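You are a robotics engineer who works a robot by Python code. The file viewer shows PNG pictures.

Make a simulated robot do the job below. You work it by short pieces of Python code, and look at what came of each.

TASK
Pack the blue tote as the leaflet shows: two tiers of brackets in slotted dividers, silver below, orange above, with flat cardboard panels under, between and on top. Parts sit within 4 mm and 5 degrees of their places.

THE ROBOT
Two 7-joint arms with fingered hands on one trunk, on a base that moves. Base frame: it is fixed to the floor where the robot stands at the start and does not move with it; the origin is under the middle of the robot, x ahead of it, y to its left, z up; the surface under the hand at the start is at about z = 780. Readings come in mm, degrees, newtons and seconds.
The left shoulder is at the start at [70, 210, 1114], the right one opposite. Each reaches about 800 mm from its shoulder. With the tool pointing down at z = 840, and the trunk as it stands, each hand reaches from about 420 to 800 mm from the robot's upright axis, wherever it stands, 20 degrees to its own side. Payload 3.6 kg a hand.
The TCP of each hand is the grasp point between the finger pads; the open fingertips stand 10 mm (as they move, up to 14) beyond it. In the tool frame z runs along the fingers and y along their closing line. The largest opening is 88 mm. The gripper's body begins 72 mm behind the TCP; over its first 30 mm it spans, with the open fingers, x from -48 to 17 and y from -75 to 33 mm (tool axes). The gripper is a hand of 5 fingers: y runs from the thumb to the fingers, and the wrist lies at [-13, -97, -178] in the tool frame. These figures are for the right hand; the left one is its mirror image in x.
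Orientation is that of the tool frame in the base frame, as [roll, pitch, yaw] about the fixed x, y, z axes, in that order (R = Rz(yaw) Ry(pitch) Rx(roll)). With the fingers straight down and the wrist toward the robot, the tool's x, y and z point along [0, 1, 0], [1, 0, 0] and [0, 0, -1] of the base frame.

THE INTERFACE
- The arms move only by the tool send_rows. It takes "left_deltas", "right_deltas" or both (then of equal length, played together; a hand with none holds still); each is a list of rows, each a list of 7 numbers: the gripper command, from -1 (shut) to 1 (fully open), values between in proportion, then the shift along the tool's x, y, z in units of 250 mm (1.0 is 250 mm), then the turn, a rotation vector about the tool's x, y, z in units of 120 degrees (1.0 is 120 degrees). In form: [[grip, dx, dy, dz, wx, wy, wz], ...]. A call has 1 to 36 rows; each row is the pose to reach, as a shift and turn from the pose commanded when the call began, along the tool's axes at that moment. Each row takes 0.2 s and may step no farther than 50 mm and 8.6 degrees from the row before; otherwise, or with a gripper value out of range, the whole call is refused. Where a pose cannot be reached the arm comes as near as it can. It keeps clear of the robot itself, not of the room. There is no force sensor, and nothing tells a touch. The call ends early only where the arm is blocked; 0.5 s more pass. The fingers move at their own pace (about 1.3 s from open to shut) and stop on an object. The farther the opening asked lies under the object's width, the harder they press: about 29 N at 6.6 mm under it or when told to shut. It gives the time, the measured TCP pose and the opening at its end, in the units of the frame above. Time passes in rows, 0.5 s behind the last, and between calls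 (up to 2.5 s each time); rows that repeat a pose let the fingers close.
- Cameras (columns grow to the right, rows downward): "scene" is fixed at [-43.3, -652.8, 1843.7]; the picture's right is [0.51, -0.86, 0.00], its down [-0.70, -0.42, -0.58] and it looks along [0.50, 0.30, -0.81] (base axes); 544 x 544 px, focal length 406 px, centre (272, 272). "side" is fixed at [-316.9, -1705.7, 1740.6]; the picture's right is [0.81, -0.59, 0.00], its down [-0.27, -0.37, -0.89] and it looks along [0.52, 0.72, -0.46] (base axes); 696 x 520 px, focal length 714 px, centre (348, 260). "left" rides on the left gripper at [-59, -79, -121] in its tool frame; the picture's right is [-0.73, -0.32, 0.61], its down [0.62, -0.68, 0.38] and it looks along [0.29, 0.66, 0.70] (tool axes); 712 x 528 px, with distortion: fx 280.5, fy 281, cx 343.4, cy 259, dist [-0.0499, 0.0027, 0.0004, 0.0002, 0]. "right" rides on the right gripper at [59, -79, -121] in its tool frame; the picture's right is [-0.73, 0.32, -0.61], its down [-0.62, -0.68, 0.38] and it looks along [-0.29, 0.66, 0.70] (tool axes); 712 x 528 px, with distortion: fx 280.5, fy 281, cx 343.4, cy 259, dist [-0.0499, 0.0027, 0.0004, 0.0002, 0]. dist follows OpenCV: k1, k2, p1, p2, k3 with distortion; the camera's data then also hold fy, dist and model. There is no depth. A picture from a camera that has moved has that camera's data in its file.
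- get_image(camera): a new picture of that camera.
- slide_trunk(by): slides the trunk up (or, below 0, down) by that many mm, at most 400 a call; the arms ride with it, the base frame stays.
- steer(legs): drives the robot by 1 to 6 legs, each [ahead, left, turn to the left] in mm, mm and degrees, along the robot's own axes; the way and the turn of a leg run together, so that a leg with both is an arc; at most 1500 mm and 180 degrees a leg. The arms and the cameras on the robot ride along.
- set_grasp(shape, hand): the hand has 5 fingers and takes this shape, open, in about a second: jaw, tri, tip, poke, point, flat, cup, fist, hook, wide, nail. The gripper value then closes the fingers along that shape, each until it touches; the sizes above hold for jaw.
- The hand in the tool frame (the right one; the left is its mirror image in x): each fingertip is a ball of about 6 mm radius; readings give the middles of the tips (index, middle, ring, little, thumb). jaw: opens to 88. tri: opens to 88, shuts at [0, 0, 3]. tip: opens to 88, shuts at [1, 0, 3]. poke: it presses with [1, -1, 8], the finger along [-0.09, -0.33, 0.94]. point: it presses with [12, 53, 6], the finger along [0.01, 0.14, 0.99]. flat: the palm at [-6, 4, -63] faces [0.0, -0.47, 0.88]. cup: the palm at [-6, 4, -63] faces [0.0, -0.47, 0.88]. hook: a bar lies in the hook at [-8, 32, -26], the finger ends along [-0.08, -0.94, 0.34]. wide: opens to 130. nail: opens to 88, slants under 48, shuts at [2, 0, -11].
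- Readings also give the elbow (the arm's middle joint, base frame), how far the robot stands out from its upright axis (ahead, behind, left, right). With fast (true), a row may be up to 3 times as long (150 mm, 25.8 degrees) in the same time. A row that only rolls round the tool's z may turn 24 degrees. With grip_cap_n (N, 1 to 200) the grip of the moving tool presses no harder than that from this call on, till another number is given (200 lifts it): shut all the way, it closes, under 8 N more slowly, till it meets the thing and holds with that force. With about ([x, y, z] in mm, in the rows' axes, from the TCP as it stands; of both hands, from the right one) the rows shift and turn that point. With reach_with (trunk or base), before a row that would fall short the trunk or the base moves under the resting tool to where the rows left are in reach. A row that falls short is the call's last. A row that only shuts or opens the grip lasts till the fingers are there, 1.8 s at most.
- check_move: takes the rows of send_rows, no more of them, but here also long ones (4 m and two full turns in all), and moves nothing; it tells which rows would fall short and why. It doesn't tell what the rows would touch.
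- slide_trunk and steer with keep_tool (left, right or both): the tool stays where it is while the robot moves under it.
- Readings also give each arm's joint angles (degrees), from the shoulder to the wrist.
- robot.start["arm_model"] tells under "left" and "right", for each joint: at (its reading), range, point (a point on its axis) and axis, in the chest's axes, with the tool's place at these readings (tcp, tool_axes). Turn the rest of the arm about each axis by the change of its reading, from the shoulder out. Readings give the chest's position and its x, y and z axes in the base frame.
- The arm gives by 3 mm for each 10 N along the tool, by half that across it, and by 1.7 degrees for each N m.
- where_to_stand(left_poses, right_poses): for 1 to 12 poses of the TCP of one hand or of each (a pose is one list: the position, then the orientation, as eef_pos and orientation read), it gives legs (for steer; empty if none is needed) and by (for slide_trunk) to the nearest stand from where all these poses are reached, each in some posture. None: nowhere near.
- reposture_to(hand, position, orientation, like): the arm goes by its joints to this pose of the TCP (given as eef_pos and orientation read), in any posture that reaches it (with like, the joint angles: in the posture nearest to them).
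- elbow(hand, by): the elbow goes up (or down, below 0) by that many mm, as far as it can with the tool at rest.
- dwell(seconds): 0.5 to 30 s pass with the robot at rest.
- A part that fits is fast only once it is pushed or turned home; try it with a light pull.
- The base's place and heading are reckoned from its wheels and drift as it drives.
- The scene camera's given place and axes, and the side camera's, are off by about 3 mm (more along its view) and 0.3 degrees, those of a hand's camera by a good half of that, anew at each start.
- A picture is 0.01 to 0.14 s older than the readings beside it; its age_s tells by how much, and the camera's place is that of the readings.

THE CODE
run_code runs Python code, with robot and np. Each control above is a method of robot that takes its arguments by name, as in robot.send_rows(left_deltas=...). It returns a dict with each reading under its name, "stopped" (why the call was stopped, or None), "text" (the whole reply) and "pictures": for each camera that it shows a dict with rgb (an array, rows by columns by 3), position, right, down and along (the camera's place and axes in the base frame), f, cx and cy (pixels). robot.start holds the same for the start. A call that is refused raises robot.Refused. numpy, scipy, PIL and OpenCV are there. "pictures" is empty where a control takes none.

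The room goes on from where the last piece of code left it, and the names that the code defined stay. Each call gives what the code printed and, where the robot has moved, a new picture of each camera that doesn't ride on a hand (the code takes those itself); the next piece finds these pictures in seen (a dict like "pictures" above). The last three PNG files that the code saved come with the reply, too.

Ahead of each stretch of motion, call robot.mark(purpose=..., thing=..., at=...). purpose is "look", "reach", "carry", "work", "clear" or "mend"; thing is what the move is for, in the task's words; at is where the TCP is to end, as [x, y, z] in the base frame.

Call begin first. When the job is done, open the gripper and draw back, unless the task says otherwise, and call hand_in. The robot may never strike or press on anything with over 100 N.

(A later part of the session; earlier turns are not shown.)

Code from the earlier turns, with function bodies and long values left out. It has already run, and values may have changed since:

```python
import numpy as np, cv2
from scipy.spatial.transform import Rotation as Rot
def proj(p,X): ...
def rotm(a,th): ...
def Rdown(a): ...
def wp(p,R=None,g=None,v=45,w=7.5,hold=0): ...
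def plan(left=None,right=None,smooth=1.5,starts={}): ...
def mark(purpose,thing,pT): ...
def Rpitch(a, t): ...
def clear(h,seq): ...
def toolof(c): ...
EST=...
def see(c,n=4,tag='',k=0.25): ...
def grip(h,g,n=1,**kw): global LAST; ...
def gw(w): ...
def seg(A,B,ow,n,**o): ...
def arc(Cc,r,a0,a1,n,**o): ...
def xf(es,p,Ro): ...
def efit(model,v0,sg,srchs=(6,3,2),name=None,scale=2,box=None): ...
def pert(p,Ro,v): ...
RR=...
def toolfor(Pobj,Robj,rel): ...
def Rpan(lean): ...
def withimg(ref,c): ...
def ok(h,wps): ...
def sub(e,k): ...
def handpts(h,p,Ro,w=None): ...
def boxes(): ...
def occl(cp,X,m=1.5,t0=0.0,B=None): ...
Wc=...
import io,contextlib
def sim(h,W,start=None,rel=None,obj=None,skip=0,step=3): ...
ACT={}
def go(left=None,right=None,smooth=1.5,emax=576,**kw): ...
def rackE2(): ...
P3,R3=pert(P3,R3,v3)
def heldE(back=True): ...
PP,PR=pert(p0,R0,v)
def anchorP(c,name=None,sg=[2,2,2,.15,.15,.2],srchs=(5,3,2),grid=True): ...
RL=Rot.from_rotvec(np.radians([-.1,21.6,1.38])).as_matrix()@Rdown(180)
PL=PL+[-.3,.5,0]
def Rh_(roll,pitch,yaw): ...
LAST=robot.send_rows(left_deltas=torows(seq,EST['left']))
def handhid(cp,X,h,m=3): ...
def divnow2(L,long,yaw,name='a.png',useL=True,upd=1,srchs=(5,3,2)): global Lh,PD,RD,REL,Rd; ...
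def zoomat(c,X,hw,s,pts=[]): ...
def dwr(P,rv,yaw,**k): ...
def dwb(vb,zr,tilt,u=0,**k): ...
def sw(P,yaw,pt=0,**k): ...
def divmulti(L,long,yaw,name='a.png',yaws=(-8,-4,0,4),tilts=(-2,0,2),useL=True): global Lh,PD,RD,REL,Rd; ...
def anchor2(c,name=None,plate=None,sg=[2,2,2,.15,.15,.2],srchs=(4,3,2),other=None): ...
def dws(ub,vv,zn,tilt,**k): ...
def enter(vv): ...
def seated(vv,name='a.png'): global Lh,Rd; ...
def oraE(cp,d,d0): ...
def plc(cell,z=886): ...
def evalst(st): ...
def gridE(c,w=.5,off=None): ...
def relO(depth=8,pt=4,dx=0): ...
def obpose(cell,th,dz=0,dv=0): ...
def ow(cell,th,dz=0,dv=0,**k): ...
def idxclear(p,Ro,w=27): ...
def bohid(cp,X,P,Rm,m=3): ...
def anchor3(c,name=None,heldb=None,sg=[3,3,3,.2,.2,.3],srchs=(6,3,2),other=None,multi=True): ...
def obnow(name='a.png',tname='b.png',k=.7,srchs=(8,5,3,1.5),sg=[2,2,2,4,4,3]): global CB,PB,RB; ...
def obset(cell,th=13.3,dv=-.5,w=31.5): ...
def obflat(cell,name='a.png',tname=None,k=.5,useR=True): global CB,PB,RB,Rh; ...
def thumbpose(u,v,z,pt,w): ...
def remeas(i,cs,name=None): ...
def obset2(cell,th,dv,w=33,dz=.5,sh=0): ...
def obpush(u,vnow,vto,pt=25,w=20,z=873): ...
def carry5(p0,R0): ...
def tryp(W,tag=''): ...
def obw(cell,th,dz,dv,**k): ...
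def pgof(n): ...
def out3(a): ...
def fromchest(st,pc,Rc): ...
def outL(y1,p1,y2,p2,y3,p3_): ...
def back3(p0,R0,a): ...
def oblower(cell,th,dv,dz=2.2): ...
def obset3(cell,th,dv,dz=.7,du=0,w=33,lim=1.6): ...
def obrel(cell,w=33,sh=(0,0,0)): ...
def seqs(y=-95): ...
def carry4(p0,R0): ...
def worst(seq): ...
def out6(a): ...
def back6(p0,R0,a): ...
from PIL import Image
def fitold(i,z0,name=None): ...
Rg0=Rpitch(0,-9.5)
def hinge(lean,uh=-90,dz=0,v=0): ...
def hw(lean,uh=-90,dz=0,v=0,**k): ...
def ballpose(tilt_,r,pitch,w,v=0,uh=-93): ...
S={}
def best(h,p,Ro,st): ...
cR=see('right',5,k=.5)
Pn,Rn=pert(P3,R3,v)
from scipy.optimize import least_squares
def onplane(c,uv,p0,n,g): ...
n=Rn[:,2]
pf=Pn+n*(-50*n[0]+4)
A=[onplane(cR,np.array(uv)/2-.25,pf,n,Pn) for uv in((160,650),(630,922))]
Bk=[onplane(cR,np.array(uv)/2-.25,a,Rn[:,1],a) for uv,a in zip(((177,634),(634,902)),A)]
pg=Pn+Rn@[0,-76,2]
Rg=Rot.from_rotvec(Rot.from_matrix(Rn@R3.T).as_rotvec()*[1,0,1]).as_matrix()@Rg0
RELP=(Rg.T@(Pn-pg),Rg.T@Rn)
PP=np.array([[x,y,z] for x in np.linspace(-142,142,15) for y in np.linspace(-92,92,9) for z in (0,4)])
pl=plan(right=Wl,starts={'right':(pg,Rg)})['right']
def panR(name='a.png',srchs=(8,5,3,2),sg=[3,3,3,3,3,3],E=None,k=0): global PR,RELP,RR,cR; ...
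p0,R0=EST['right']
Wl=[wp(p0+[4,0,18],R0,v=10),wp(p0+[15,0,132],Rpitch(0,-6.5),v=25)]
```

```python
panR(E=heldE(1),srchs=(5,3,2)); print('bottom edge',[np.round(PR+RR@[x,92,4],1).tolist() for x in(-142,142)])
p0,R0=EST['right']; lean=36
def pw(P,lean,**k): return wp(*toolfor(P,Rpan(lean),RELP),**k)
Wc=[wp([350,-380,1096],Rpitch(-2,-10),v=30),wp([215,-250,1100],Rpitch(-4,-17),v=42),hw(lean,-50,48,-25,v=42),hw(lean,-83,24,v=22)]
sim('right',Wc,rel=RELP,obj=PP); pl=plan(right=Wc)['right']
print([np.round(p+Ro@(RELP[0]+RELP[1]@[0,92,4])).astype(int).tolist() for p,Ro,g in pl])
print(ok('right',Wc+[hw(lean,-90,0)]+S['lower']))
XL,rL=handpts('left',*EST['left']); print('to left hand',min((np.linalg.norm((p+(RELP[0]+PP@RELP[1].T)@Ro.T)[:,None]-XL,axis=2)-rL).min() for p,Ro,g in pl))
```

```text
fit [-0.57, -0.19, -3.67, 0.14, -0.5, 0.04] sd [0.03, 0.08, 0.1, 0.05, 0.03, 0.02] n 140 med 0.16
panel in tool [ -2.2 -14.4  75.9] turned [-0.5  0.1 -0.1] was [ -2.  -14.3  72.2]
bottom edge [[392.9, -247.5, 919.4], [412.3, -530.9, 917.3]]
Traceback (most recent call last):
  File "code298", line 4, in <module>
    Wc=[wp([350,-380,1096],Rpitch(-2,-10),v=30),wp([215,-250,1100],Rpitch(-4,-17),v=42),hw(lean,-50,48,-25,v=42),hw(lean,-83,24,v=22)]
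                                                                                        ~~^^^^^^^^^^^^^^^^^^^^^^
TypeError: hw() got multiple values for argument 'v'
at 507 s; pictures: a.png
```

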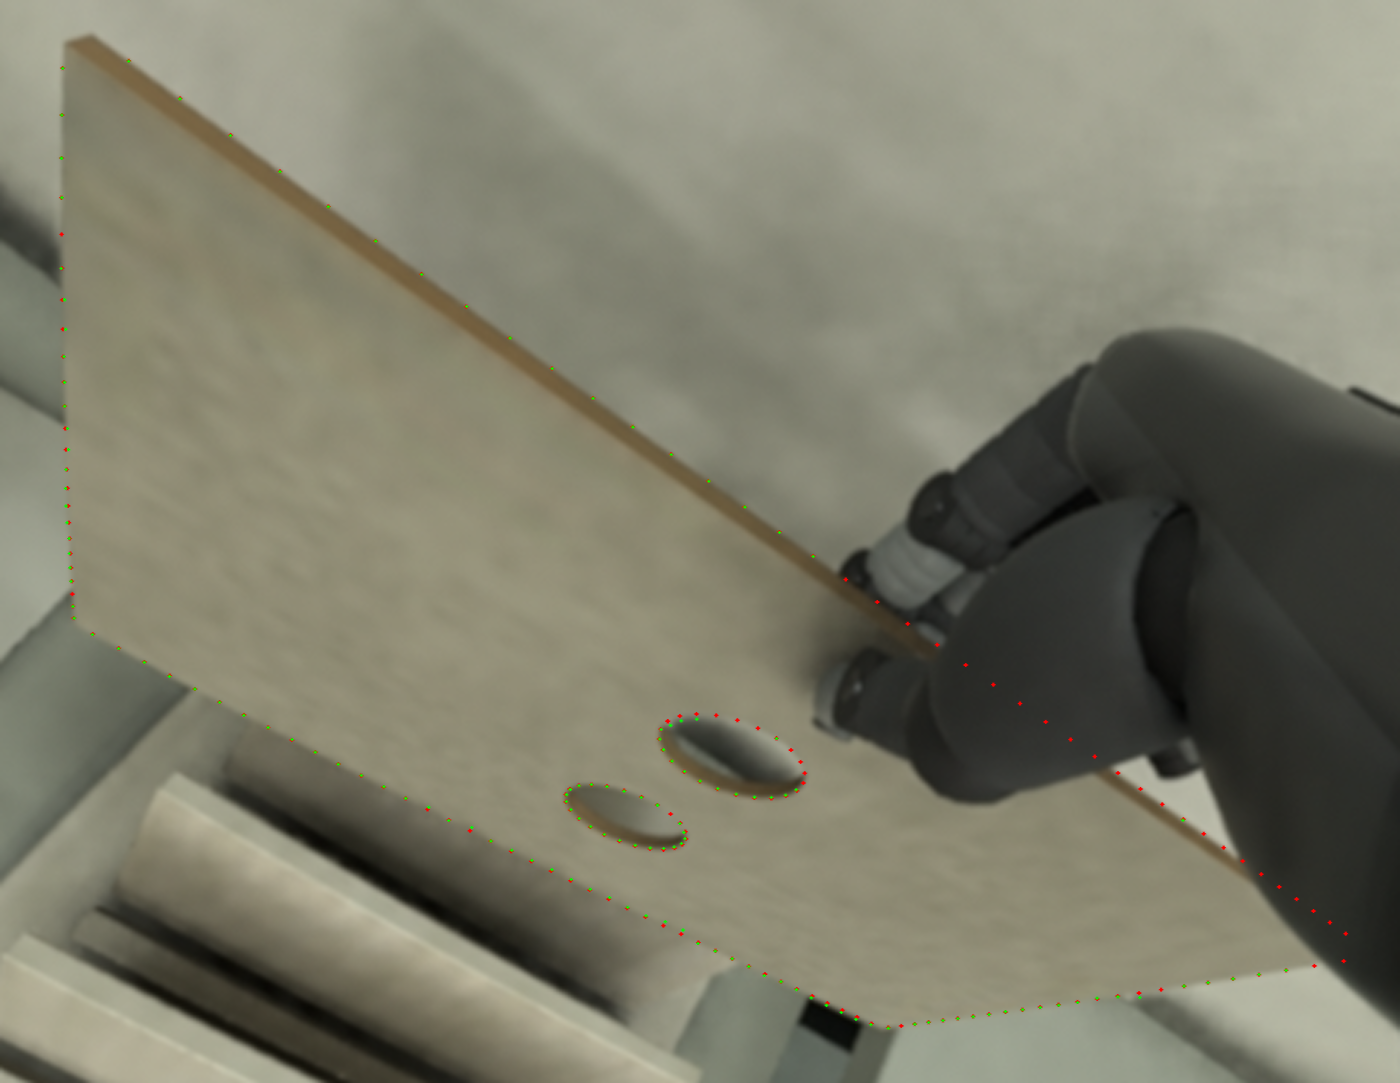

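```python
def hw(lean,uh=-90,dz=0,vv=0,**k): return wp(*toolfor(*hinge(lean,uh,dz,vv),RELP),**k)
Wc=[wp([425,-387,1098],Rpitch(0,-8),v=14),wp([345,-378,1100],Rpitch(-2,-11),v=32),wp([215,-250,1100],Rpitch(-4,-17),v=42),hw(lean,-50,48,-25,v=42),hw(lean,-83,24,v=22)]
sim('right',Wc,rel=RELP,obj=PP); pl=plan(right=Wc)['right']
print([np.round(p+Ro@(RELP[0]+RELP[1]@[0,92,4])).astype(int).tolist() for p,Ro,g in pl])
print(ok('right',Wc+[hw(lean,-90,0)]+S['lower']))
XL,rL=handpts('left',*EST['left']); print('to left hand',min((np.linalg.norm((p+(RELP[0]+PP@RELP[1].T)@Ro.T)[:,None]-XL,axis=2)-rL).min() for p,Ro,g in pl))
```

```text
19 rows; min margin 0 j 6 err 0.1 elbow v -257 -523 end q [84, 4, -110, 117, 69, -81, 126]
  hand {'wall': (18, 0, 8)}
  load {'leaf': (44, 2), 'tote': (12, 18)}
   every row is in reach
[[398, -389, 922], [385, -389, 930], [361, -387, 936], [327, -383, 938], [292, -374, 939], [258, -349, 941], [224, -319, 942], [191, -289, 944], [157, -259, 945], [126, -227, 945], [97, -194, 943], [68, -160, 942], [39, -127, 941], [10, -94, 939], [-19, -61, 938], [-45, -31, 936], [-64, -14, 927], [-78, -4, 917], [-83, 0, 913]]
('every row is in reach', 24)
to left hand 65.5980813001938
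at 507 s; pictures: scene, side
```

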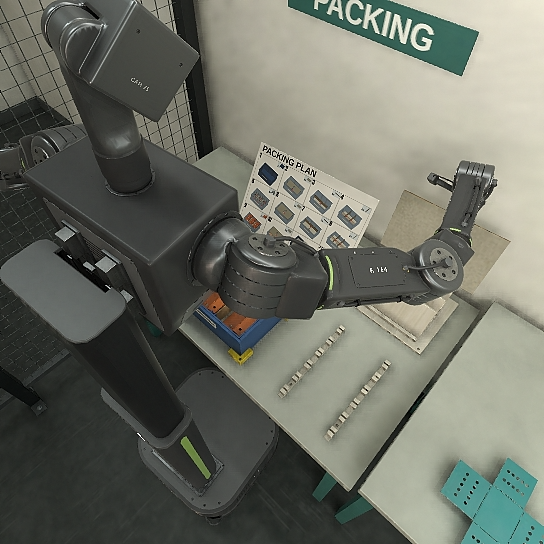

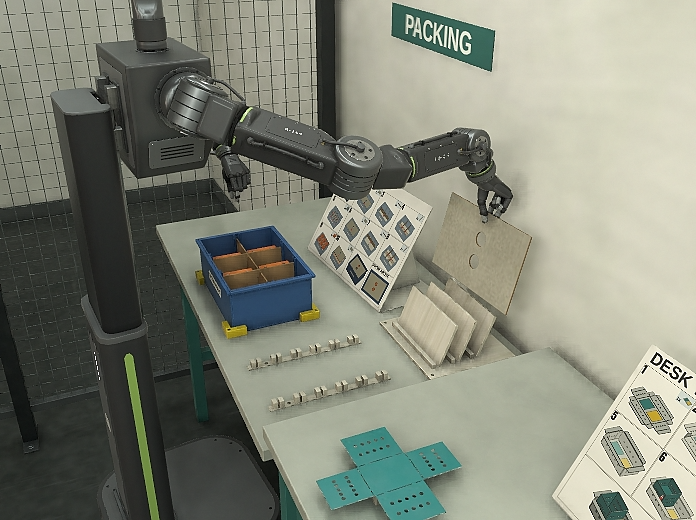

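```python
Lh=anchor3(see('left',6,k=1),'c.png'); EST['left']=toolof(Lh)
go(right=Wc,k=0)
panR(E=heldE(1),srchs=(10,6,3,2))
Image.fromarray(np.clip(np.hstack([cR['rgb'],see('left',3,k=0)['rgb']]),0,255).astype(np.uint8)).save('b.png')
```

```text
anchor [96, 96, 96, 96, 96, 96, 96, 96, 96] shift [-0.3  0.4  0.4]
right est [  17.     1.3 1049.8] read-est [-0.2  2.4  1.4] [0.09, 0.04, -0.11] w 0.0 q [94, -1, -118, 116, 75, -70, 130] elb [ 136. -236. 1388.]
t 512.2 chest [-254.  -88. 1382.] stopped None
fit [0.86, 2.29, -0.65, 1.14, -0.79, -0.5] sd [0.04, 0.07, 0.1, 0.05, 0.03, 0.02] n 146 med 0.16
panel in tool [  0.2 -13.5  76.1] turned [-0.7  1.3 -0.1] was [ -2.2 -14.4  75.9]
at 512 s; pictures: scene, side, c.png, a.png, b.png
```

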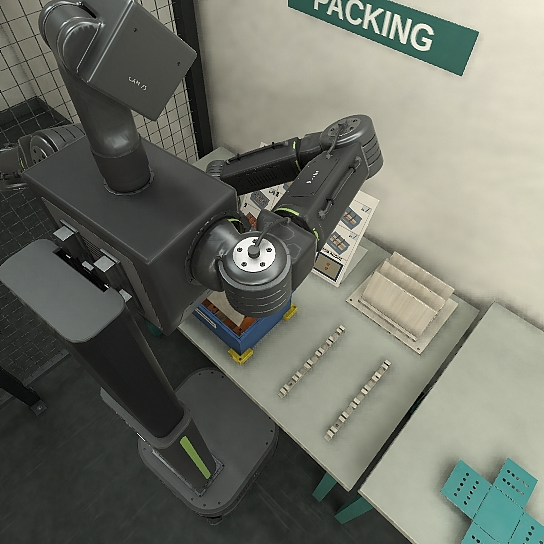

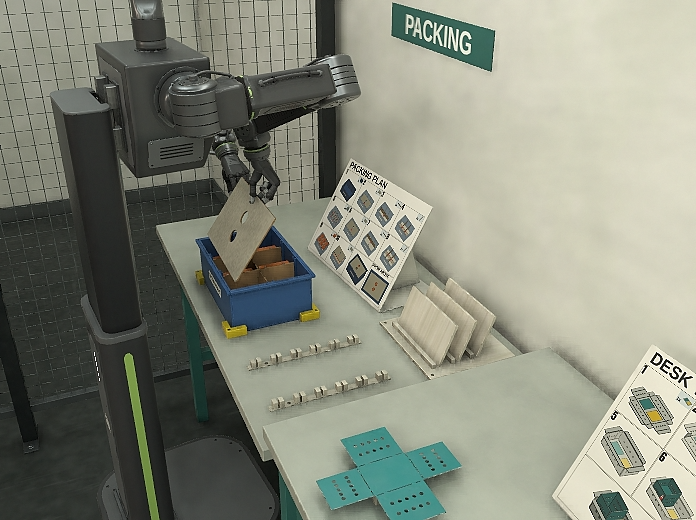

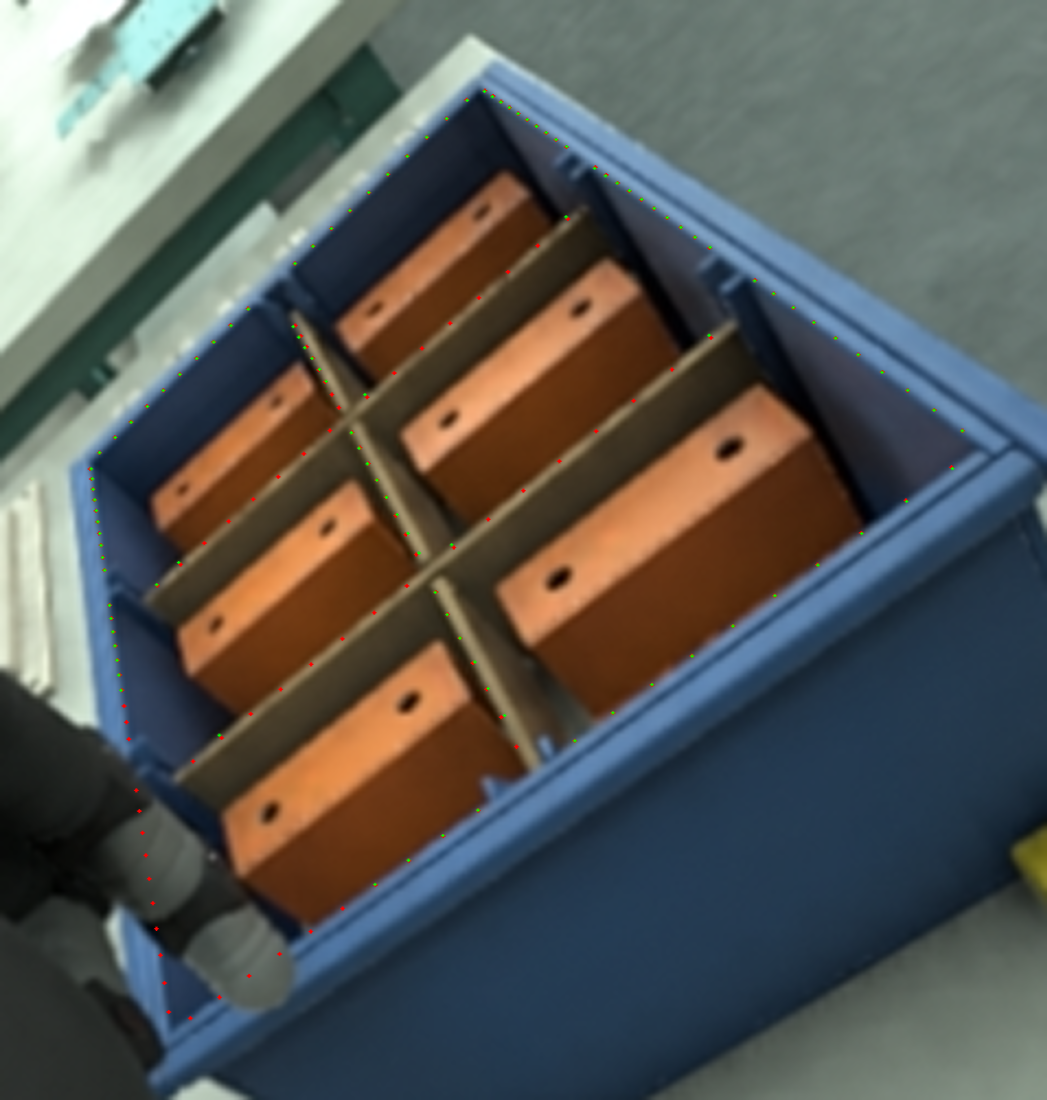

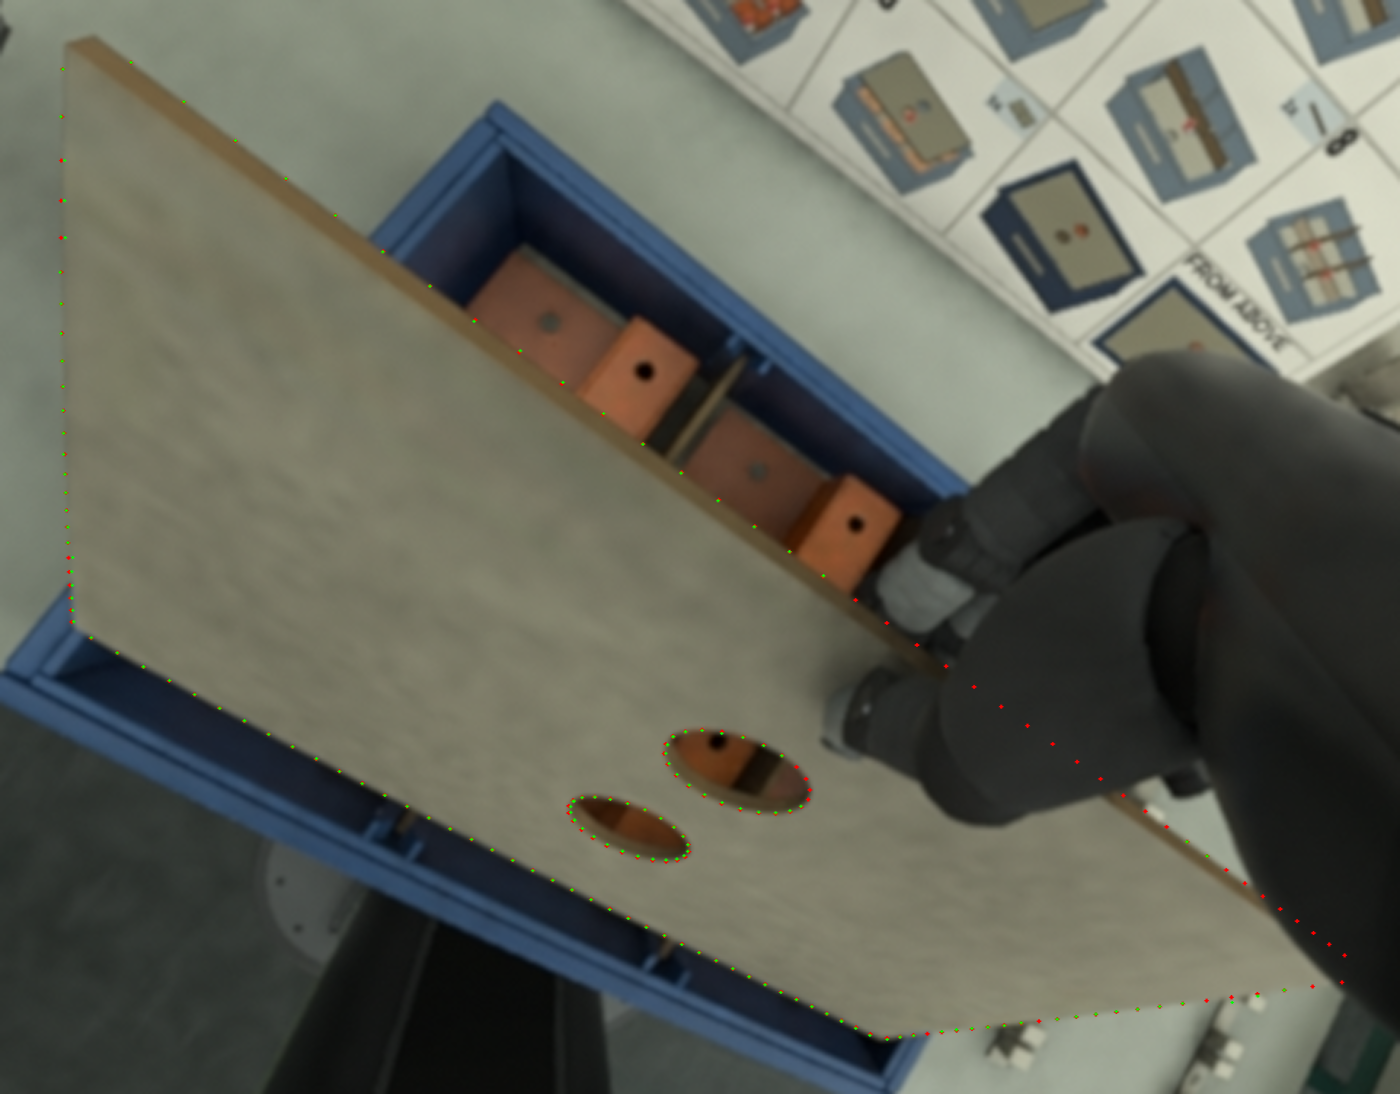

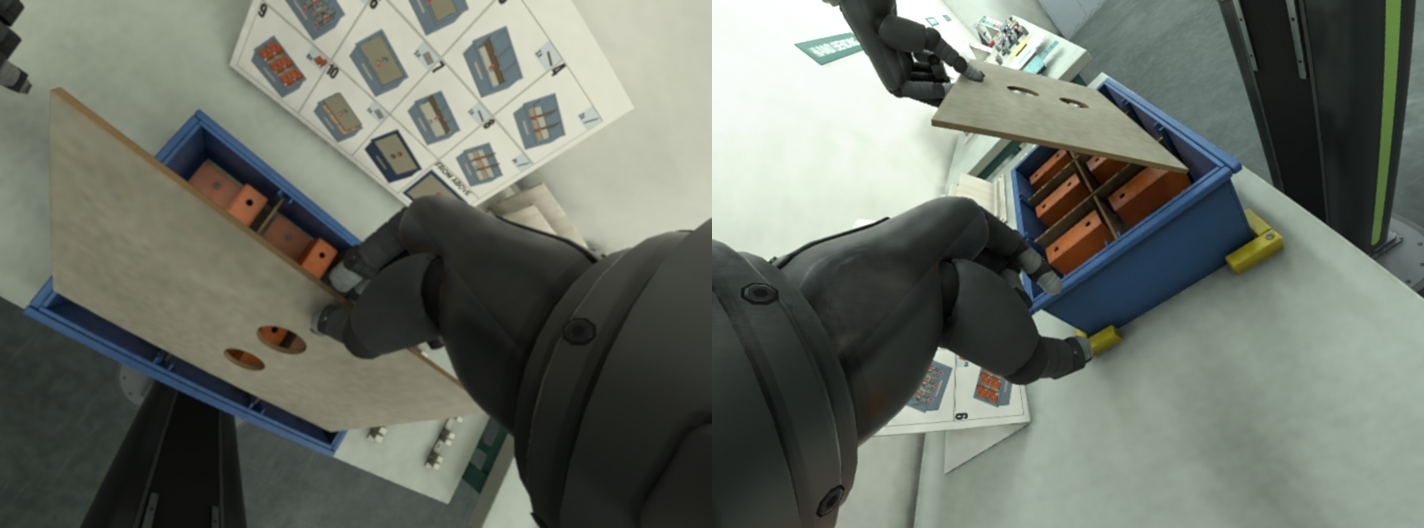

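```python
def panE(c,P,Rm):
    a=Rm.T@(c['position']-P); E=[]; front=a[2]<0
    for n,t,d,l,N in (((1,0,0),(0,1,0),142,88,24),((-1,0,0),(0,1,0),142,88,24),((0,1,0),(1,0,0),92,137,30),((0,-1,0),(1,0,0),92,137,30)):
        n=np.array(n,float); t=np.array(t,float); m=(a@n-d)/np.linalg.norm(a-n*d); z=np.array([0,0,4. if (m>0.02)==front else 0])
        E.append(seg(n*d-t*l+z,n*d+t*l+z,n,N,thr=1.5,w=1 if abs(m)>.05 else .5))
    if front: E+=[arc((0,-28,0),16.6,-180,180,16,w=.5),arc((0,28,0),16.6,-180,180,16,w=.5)]
    o=[]
    for e in E:
        X=P+e['X']@Rm.T; k=~occl(c['position'],X,m=1.0,t0=.01,B=boxes()[:4])
        if c['cam']=='left': k&=~handhid(c['position'],X,'right')
        if k.sum(): o.append(sub(e,k))
    return o
def panmeas(guess=None,srchs=(6,4,2.5,1.5),sg=[3,3,3,2,2,2],names=('a.png','b.png'),rel=True):
    global PL,RL,PR,RR,cR,Lh,RELP
    t,Rt=EST['right']; PL,RL=guess or (t+Rt@RELP[0],Rt@RELP[1])
    with contextlib.redirect_stdout(io.StringIO()):
        c0=see('right',5,k=0); cR=anchorP(c0,None,sg=[3,3,3,.2,.2,.3],srchs=(8,5,3,2),grid=False); Lh=anchorP(withimg(Lh,see('left',5,k=0)),None,sg=[1,1,1,.1,.1,.1],srchs=(4,2),grid=False)
    ACT['right']=toolof(cR); print('right tool',np.round(ACT['right'][0],1),'minus est',np.round(ACT['right'][0]-t,1))
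    if guess is None: PL,RL=ACT['right'][0]+ACT['right'][1]@RELP[0],ACT['right'][1]@RELP[1]
    res=[]
    for cs,nm in (([cR],names[0]),([Lh],names[1]),([cR,Lh],None)):
        Es=[panE(c,PL,RL) for c in cs]
        with contextlib.redirect_stdout(io.StringIO()): v=efit(lambda v:[(c,xf(E,*pert(PL,RL,v))) for c,E in zip(cs,Es)],[0]*6,sg,srchs=srchs,name=nm)
        P_,R_=pert(PL,RL,v); print([c['cam'] for c in cs],'near corners',[np.round(P_+R_@[x,92,4],1).tolist() for x in(-142,142)],'far',[np.round(P_+R_@[x,-92,4],1).tolist() for x in(-142,142)],'tilt',round(np.degrees(np.arcsin(-R_[2,1])),1))
    PR,RR=P_,R_; t,Rt=ACT['right']; EST['right']=(t,Rt)
    if rel: RELP=(Rt.T@(PR-t),Rt.T@RR)
panmeas()
with contextlib.redirect_stdout(io.StringIO()): anchorP(cR,'c.png',sg=[.01]*3+[.001]*3,srchs=(2,),grid=False)
```

```text
right tool [  18.9    4.3 1049.5] minus est [ 1.9  3.  -0.3]
['right'] near corners [[-77.6, 149.4, 914.3], [-80.8, -134.5, 909.0]] far [[28.6, 145.5, 1064.5], [25.4, -138.5, 1059.2]] tilt 54.7
['left'] near corners [[-77.0, 140.5, 915.8], [-81.6, -143.3, 905.7]] far [[29.8, 133.4, 1065.5], [25.2, -150.4, 1055.4]] tilt 54.4
['right', 'left'] near corners [[-77.4, 149.6, 914.1], [-80.8, -134.3, 908.9]] far [[28.7, 145.6, 1064.4], [25.3, -138.3, 1059.2]] tilt 54.8
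at 512 s; pictures: a.png, b.png, c.png
```

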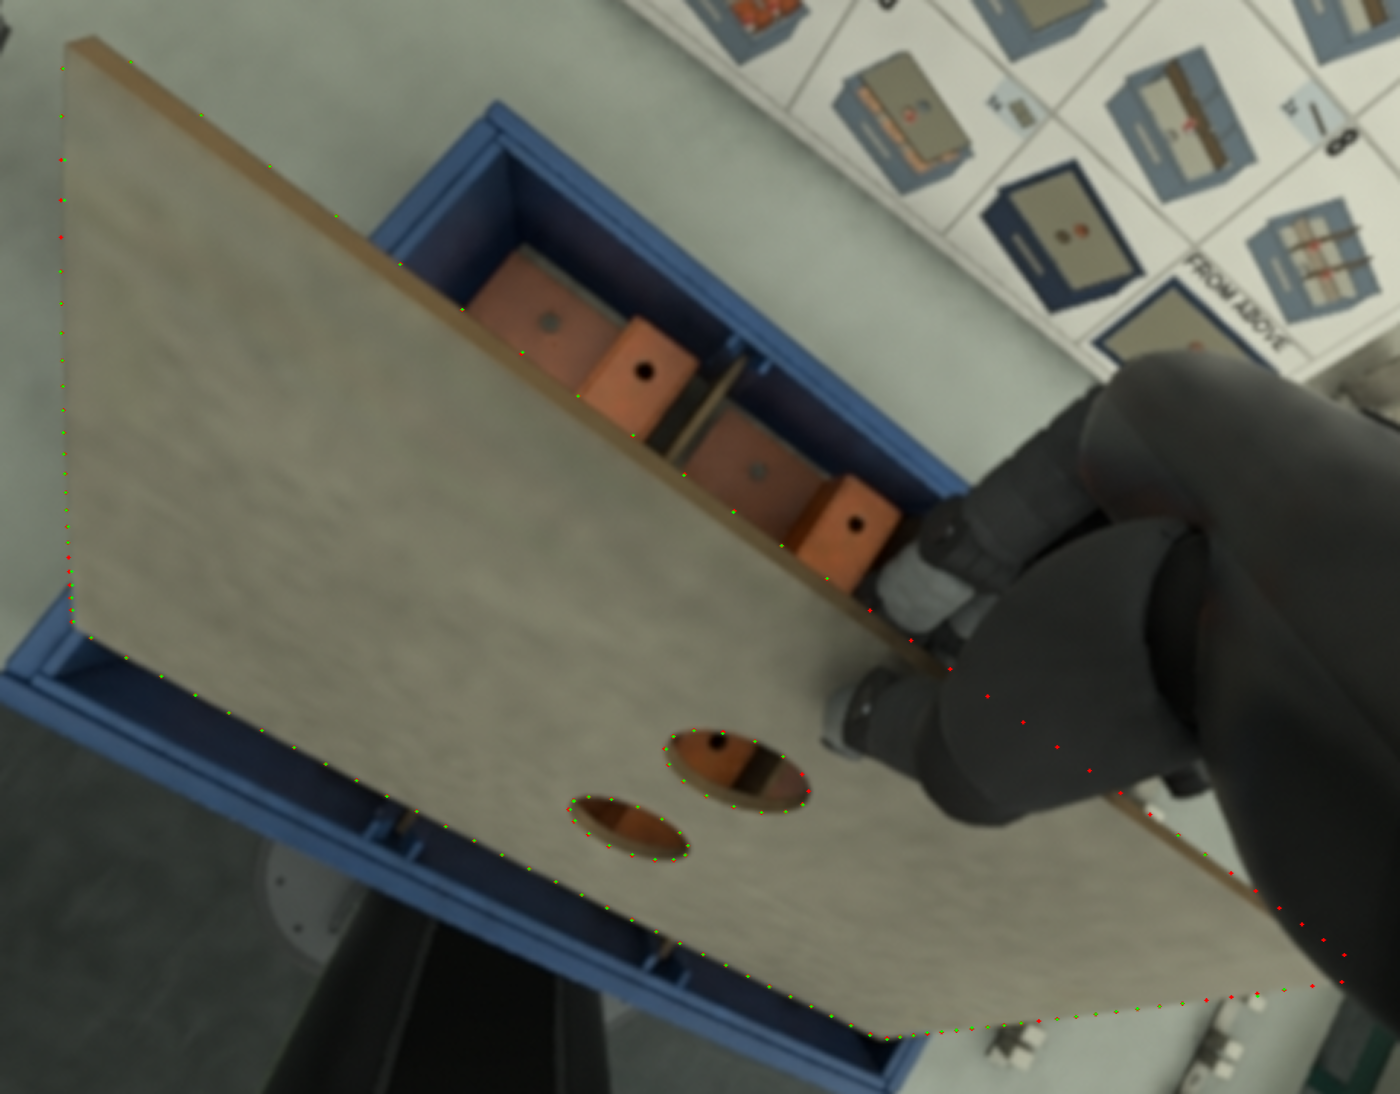

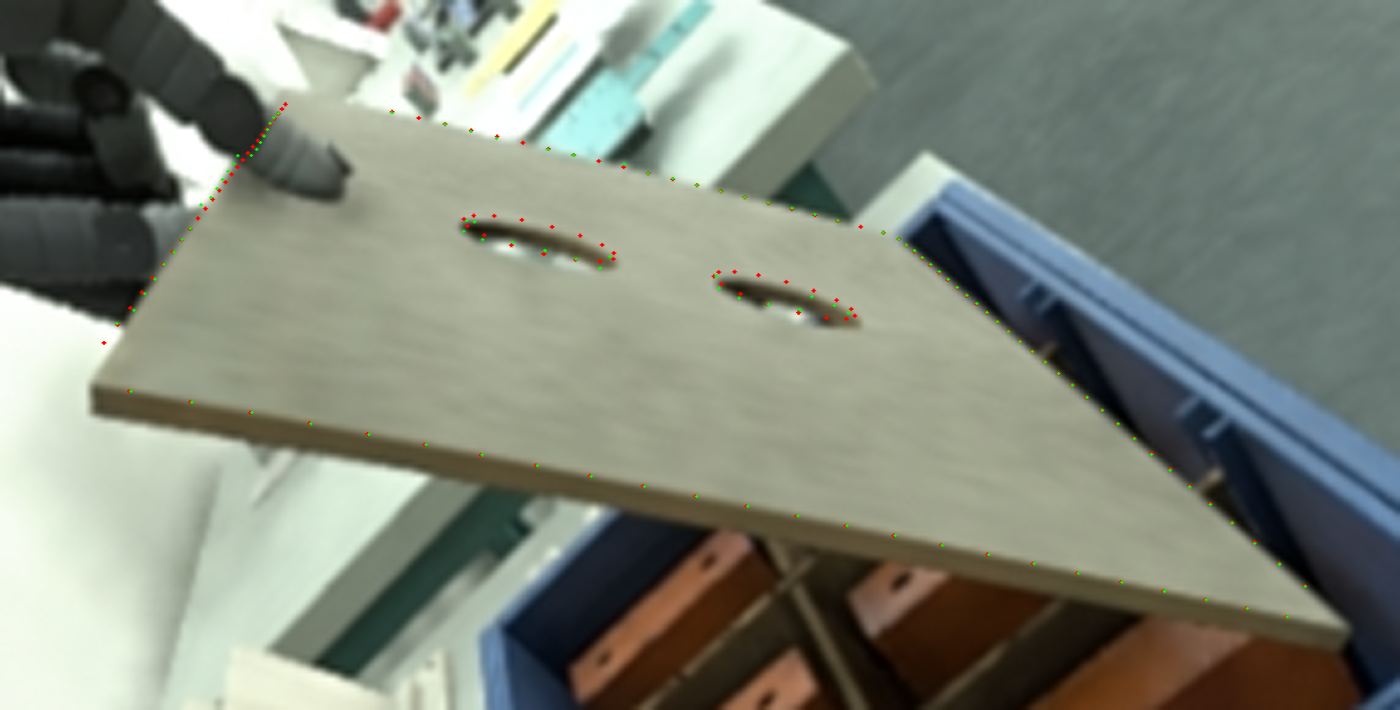

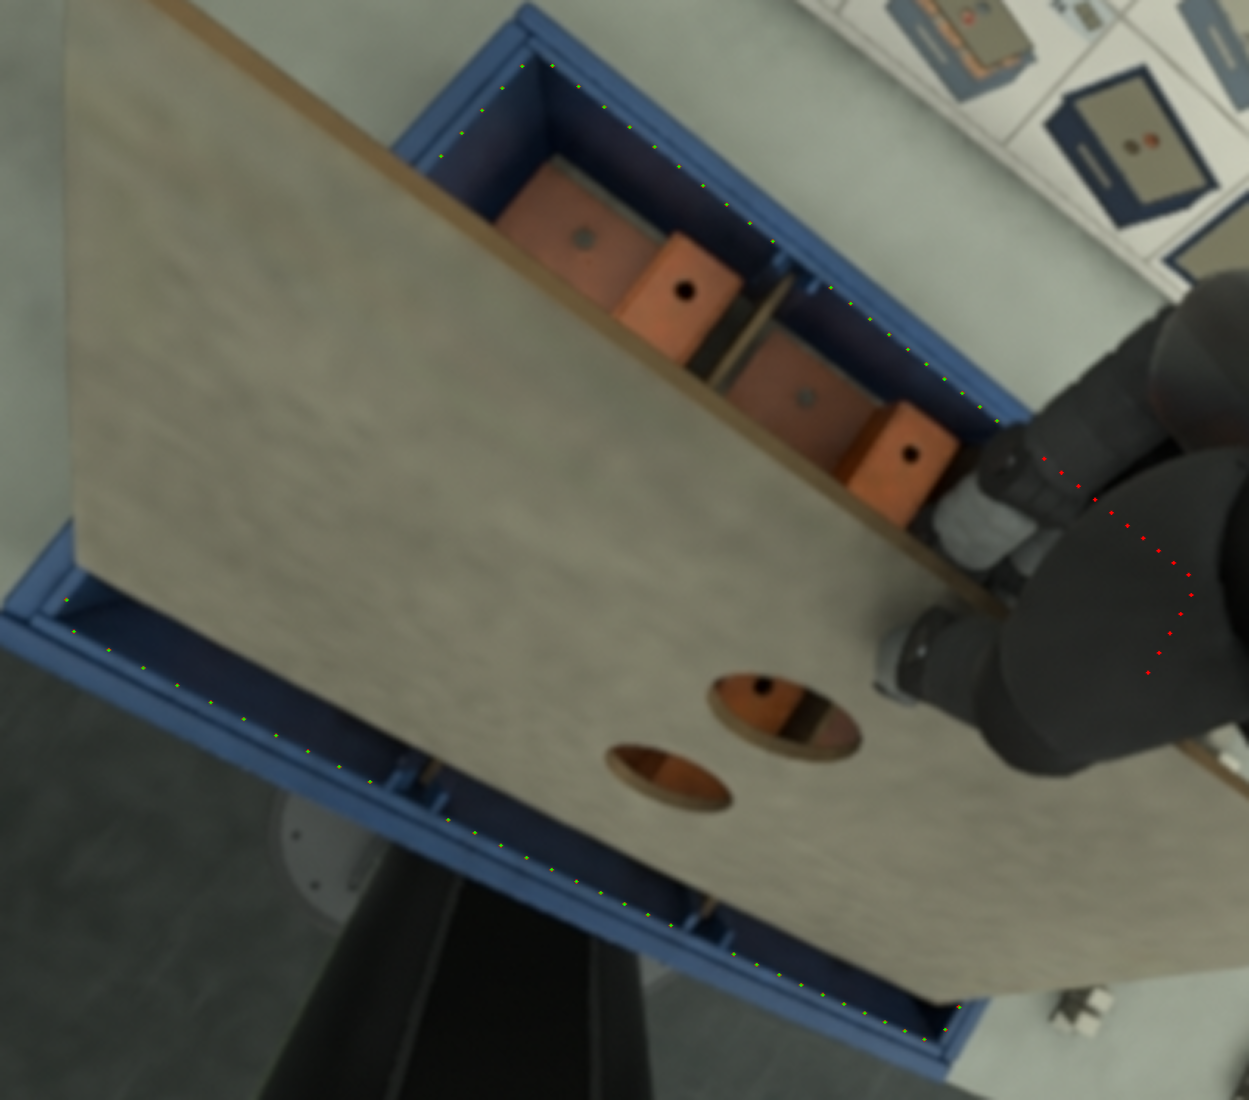

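```python
W=[hw(lean,-82,20,0,v=6,w=1.5),hw(lean,-86,8,0,v=7),hw(lean,-87,3,0,v=4)]
print(ok('right',W+[hw(lean,-90,0)]+S['lower']))
go(right=W,k=0)
panmeas(srchs=(3,2,1.5))
```

```text
('every row is in reach', 10)
right est [  12.9    0.3 1028.9] read-est [-1.7 -0.8  1.9] [-0.01, -0.39, 0.04] w 0.0 q [91, -2, -119, 116, 73, -70, 130] elb [ 134. -234. 1369.]
t 513.8 chest [-254.  -89. 1378.] stopped None
right tool [  13.    -0.6 1028.6] minus est [ 0.1 -0.9 -0.3]
['right'] near corners [[-86.6, 140.7, 891.6], [-87.1, -143.3, 891.6]] far [[21.5, 140.6, 1040.5], [21.0, -143.4, 1040.5]] tilt 54.0
['left'] near corners [[-86.2, 141.0, 891.9], [-86.9, -143.0, 892.0]] far [[21.4, 140.8, 1041.1], [20.8, -143.2, 1041.2]] tilt 54.2
['right', 'left'] near corners [[-86.4, 140.8, 891.8], [-87.0, -143.2, 891.7]] far [[21.6, 140.5, 1040.8], [20.9, -143.5, 1040.7]] tilt 54.1
at 514 s; pictures: scene, side, a.png, b.png
```

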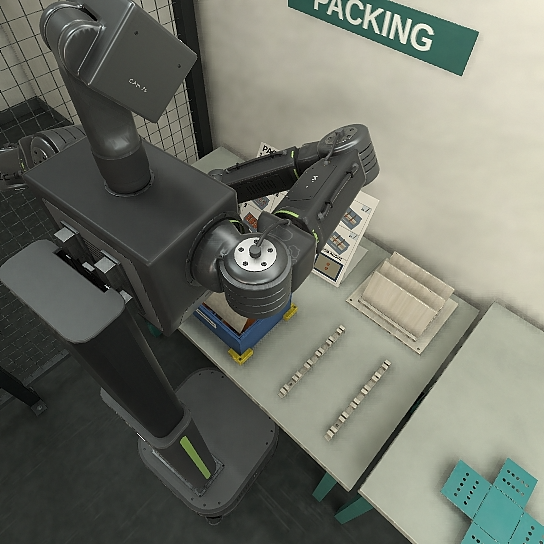

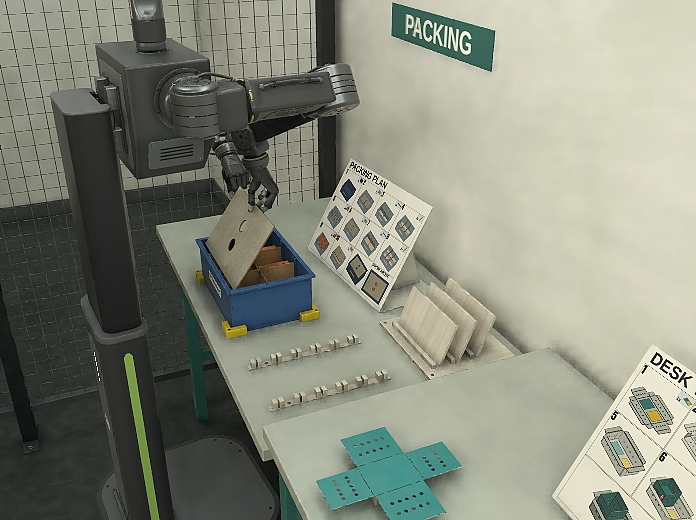

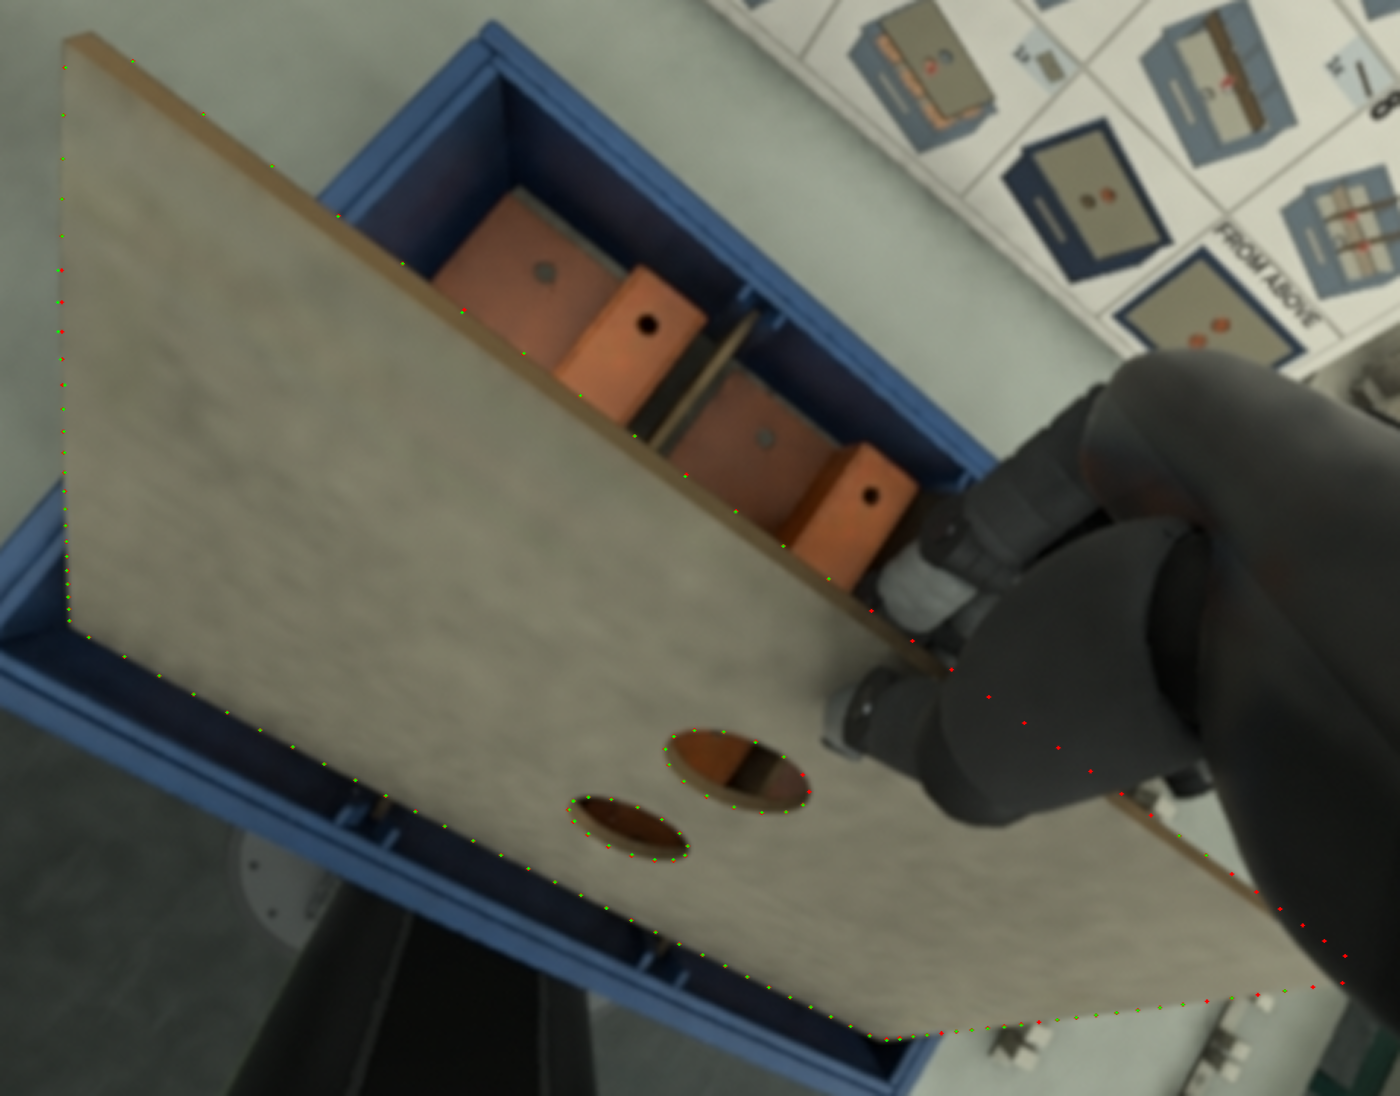

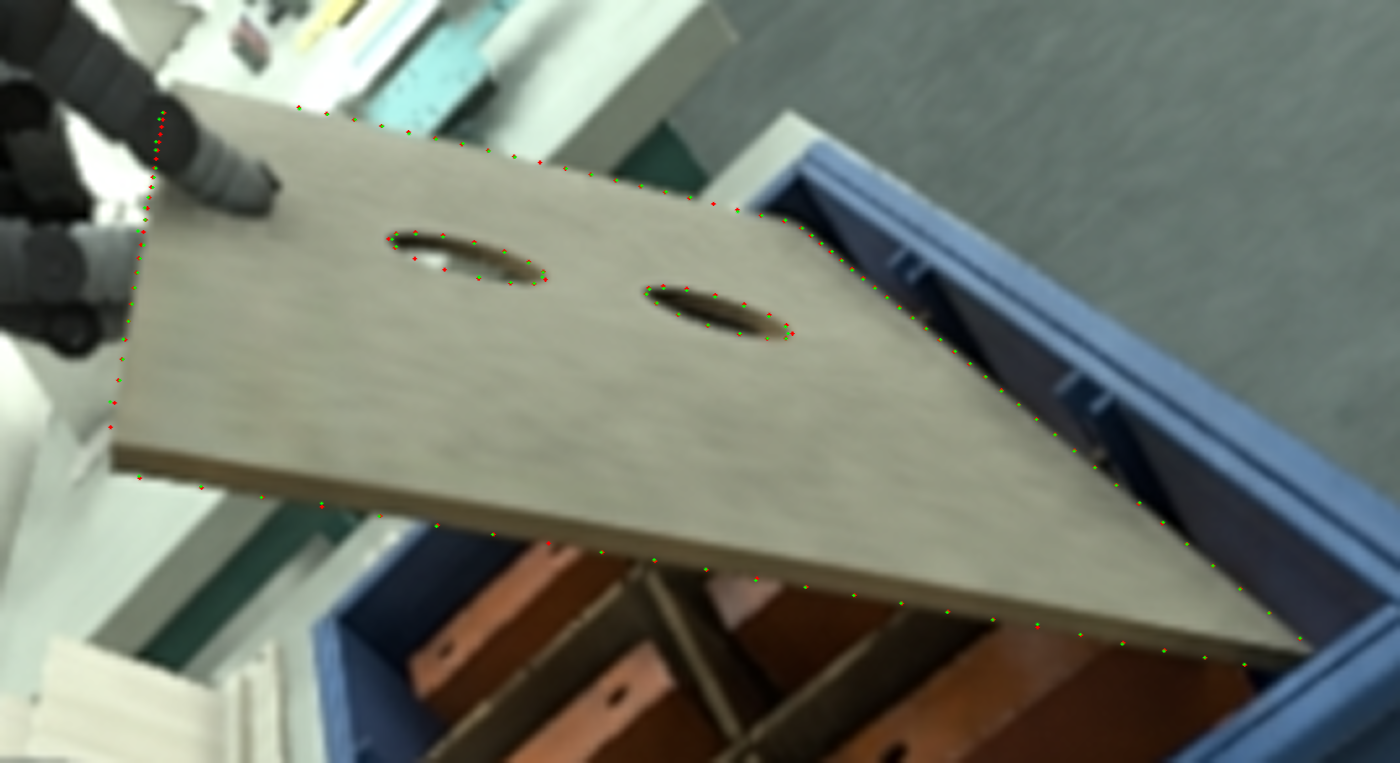

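```python
go(right=[hw(lean,-90,0.2,0.1,v=2.5,w=1)],k=0,quiet=True)
panmeas(srchs=(3,2,1.5),names=('a.png',None)); print(LAST['right_fingertips'])
def fing2(p,Ro,w):
    y0=w/2+6.5; k=(w-27)/2; C=np.array([[0,y0,3.6],[0,y0+6-.05*k,-6],[0,y0+11.3-.3*k,-24],[0,26,-62]]); X=np.concatenate([a+np.linspace(0,1,12)[:,None]*(b-a) for a,b in zip(C[:-1],C[1:])])
    return (p+X@Ro.T)[:,[0,2]],(p+Ro@[0,-y0-1,2.5])[[0,2]]
def rest2(p,Ro,w,uh=-91.5):
    F,Tb=fing2(p,Ro,w); H=np.array([uh,889.3]); res=None
    for a in np.arange(60,0,-.1):
        d=np.array([np.cos(np.radians(a)),np.sin(np.radians(a))]); s=np.clip((F[:24]-H)@d,0,184); D=np.linalg.norm(F[:24]-H-s[:,None]*d,axis=1); j=D.argmin()
        if D[j]<6.5: nrm=(H+s[j]*d-F[j])/D[j]; res=(round(a,1),int(j),round(s[j]),round(np.degrees(np.arctan2(-nrm[0],nrm[1]))),round(float((Tb-H)@[-d[1],d[0]])-10.5,1)); break
    rim=np.hypot(np.maximum(0,np.maximum(100-F[:,0],F[:,0]-111)),np.maximum(0,F[:,1]-902.5)).min()-7
    return res,round(float(rim),1),np.round(F[0],1).tolist()
def bw(B,pitch,w,yaw=0,vv=0,**k):
    Ro=Rdown(yaw)@rotm([1,0,0],-np.radians(pitch)); return wp(np.array([B[0],vv,B[1]])-Ro@[0,w/2+6.5,3.6],Ro,g=gw(w),**k)
def arcB(t,r,uh=-91.5): a=np.radians(t); return (uh+r*np.cos(a)+6.5*np.sin(a),889.3+r*np.sin(a)-6.5*np.cos(a))
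t,Rt=EST['right']; print('now',rest2(t,Rt,0),np.round(np.degrees(Rot.from_matrix(Rt@Rdown(0).T).as_rotvec()),1))
for B,pt,w in [(arcB(52,169),-26,12),(arcB(45,176),-24,24),(arcB(35,181),-22,34),(arcB(22,182),-19,44),(arcB(12,181),-16,50),((88,912),-14,52),((92,912),-14,52),((96,912),-14,52),((99,912),-14,52),((102,912.5),-14,52)]:
    x=bw(B,pt,w); print(pt,w,rest2(x['p'],x['R'],w))
```

```text
right tool [   9.1    0.7 1025.8] minus est [-0.9 -0.3 -0.4]
['right'] near corners [[-90.9, 141.9, 888.9], [-91.2, -142.1, 889.0]] far [[17.5, 141.9, 1037.6], [17.2, -142.1, 1037.7]] tilt 53.9
['left'] near corners [[-90.3, 142.2, 889.6], [-90.8, -141.8, 889.7]] far [[18.7, 142.1, 1037.8], [18.2, -141.9, 1038.0]] tilt 53.7
['right', 'left'] near corners [[-90.9, 142.0, 888.3], [-91.2, -142.0, 889.1]] far [[17.5, 142.3, 1036.9], [17.3, -141.7, 1037.7]] tilt 53.9
[[7.5, 1.9, 4.4], [-7.0, 4.0, 3.2], [-22.6, -2.6, -55.1], [-30.7, -4.8, -59.1], [-0.9, -7.2, 1.8]]
now ((np.float64(53.4), 0, 167, 53, -2.8), 137.0, [12.9, 1019.5]) [-2.4 29.4 -3.5]
-26 12 ((np.float64(52.0), 0, 169, 52, 8.7), 134.7, [17.7, 1018.5])
-24 24 ((np.float64(45.0), 0, 176, 45, 18.9), 116.6, [37.5, 1009.2])
-22 34 ((np.float64(35.0), 3, 184, 36, 23.9), 87.0, [60.5, 987.8])
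-19 44 ((np.float64(22.3), 4, 184, 38, 21.2), 46.0, [79.7, 951.5])
-16 50 ((np.float64(12.9), 8, 184, 49, 12.1), 15.3, [86.9, 920.6])
-14 52 ((np.float64(10.5), 9, 184, 48, 7.5), 8.3, [88.0, 912.0])
-14 52 ((np.float64(9.4), 4, 184, 47, 9.1), 5.4, [92.0, 912.0])
-14 52 ((np.float64(8.2), 0, 184, 57, 11.2), 3.3, [96.0, 912.0])
-14 52 (None, 2.6, [99.0, 912.0])
-14 52 (None, 3.0, [102.0, 912.5])
at 515 s; pictures: scene, side, a.png
```

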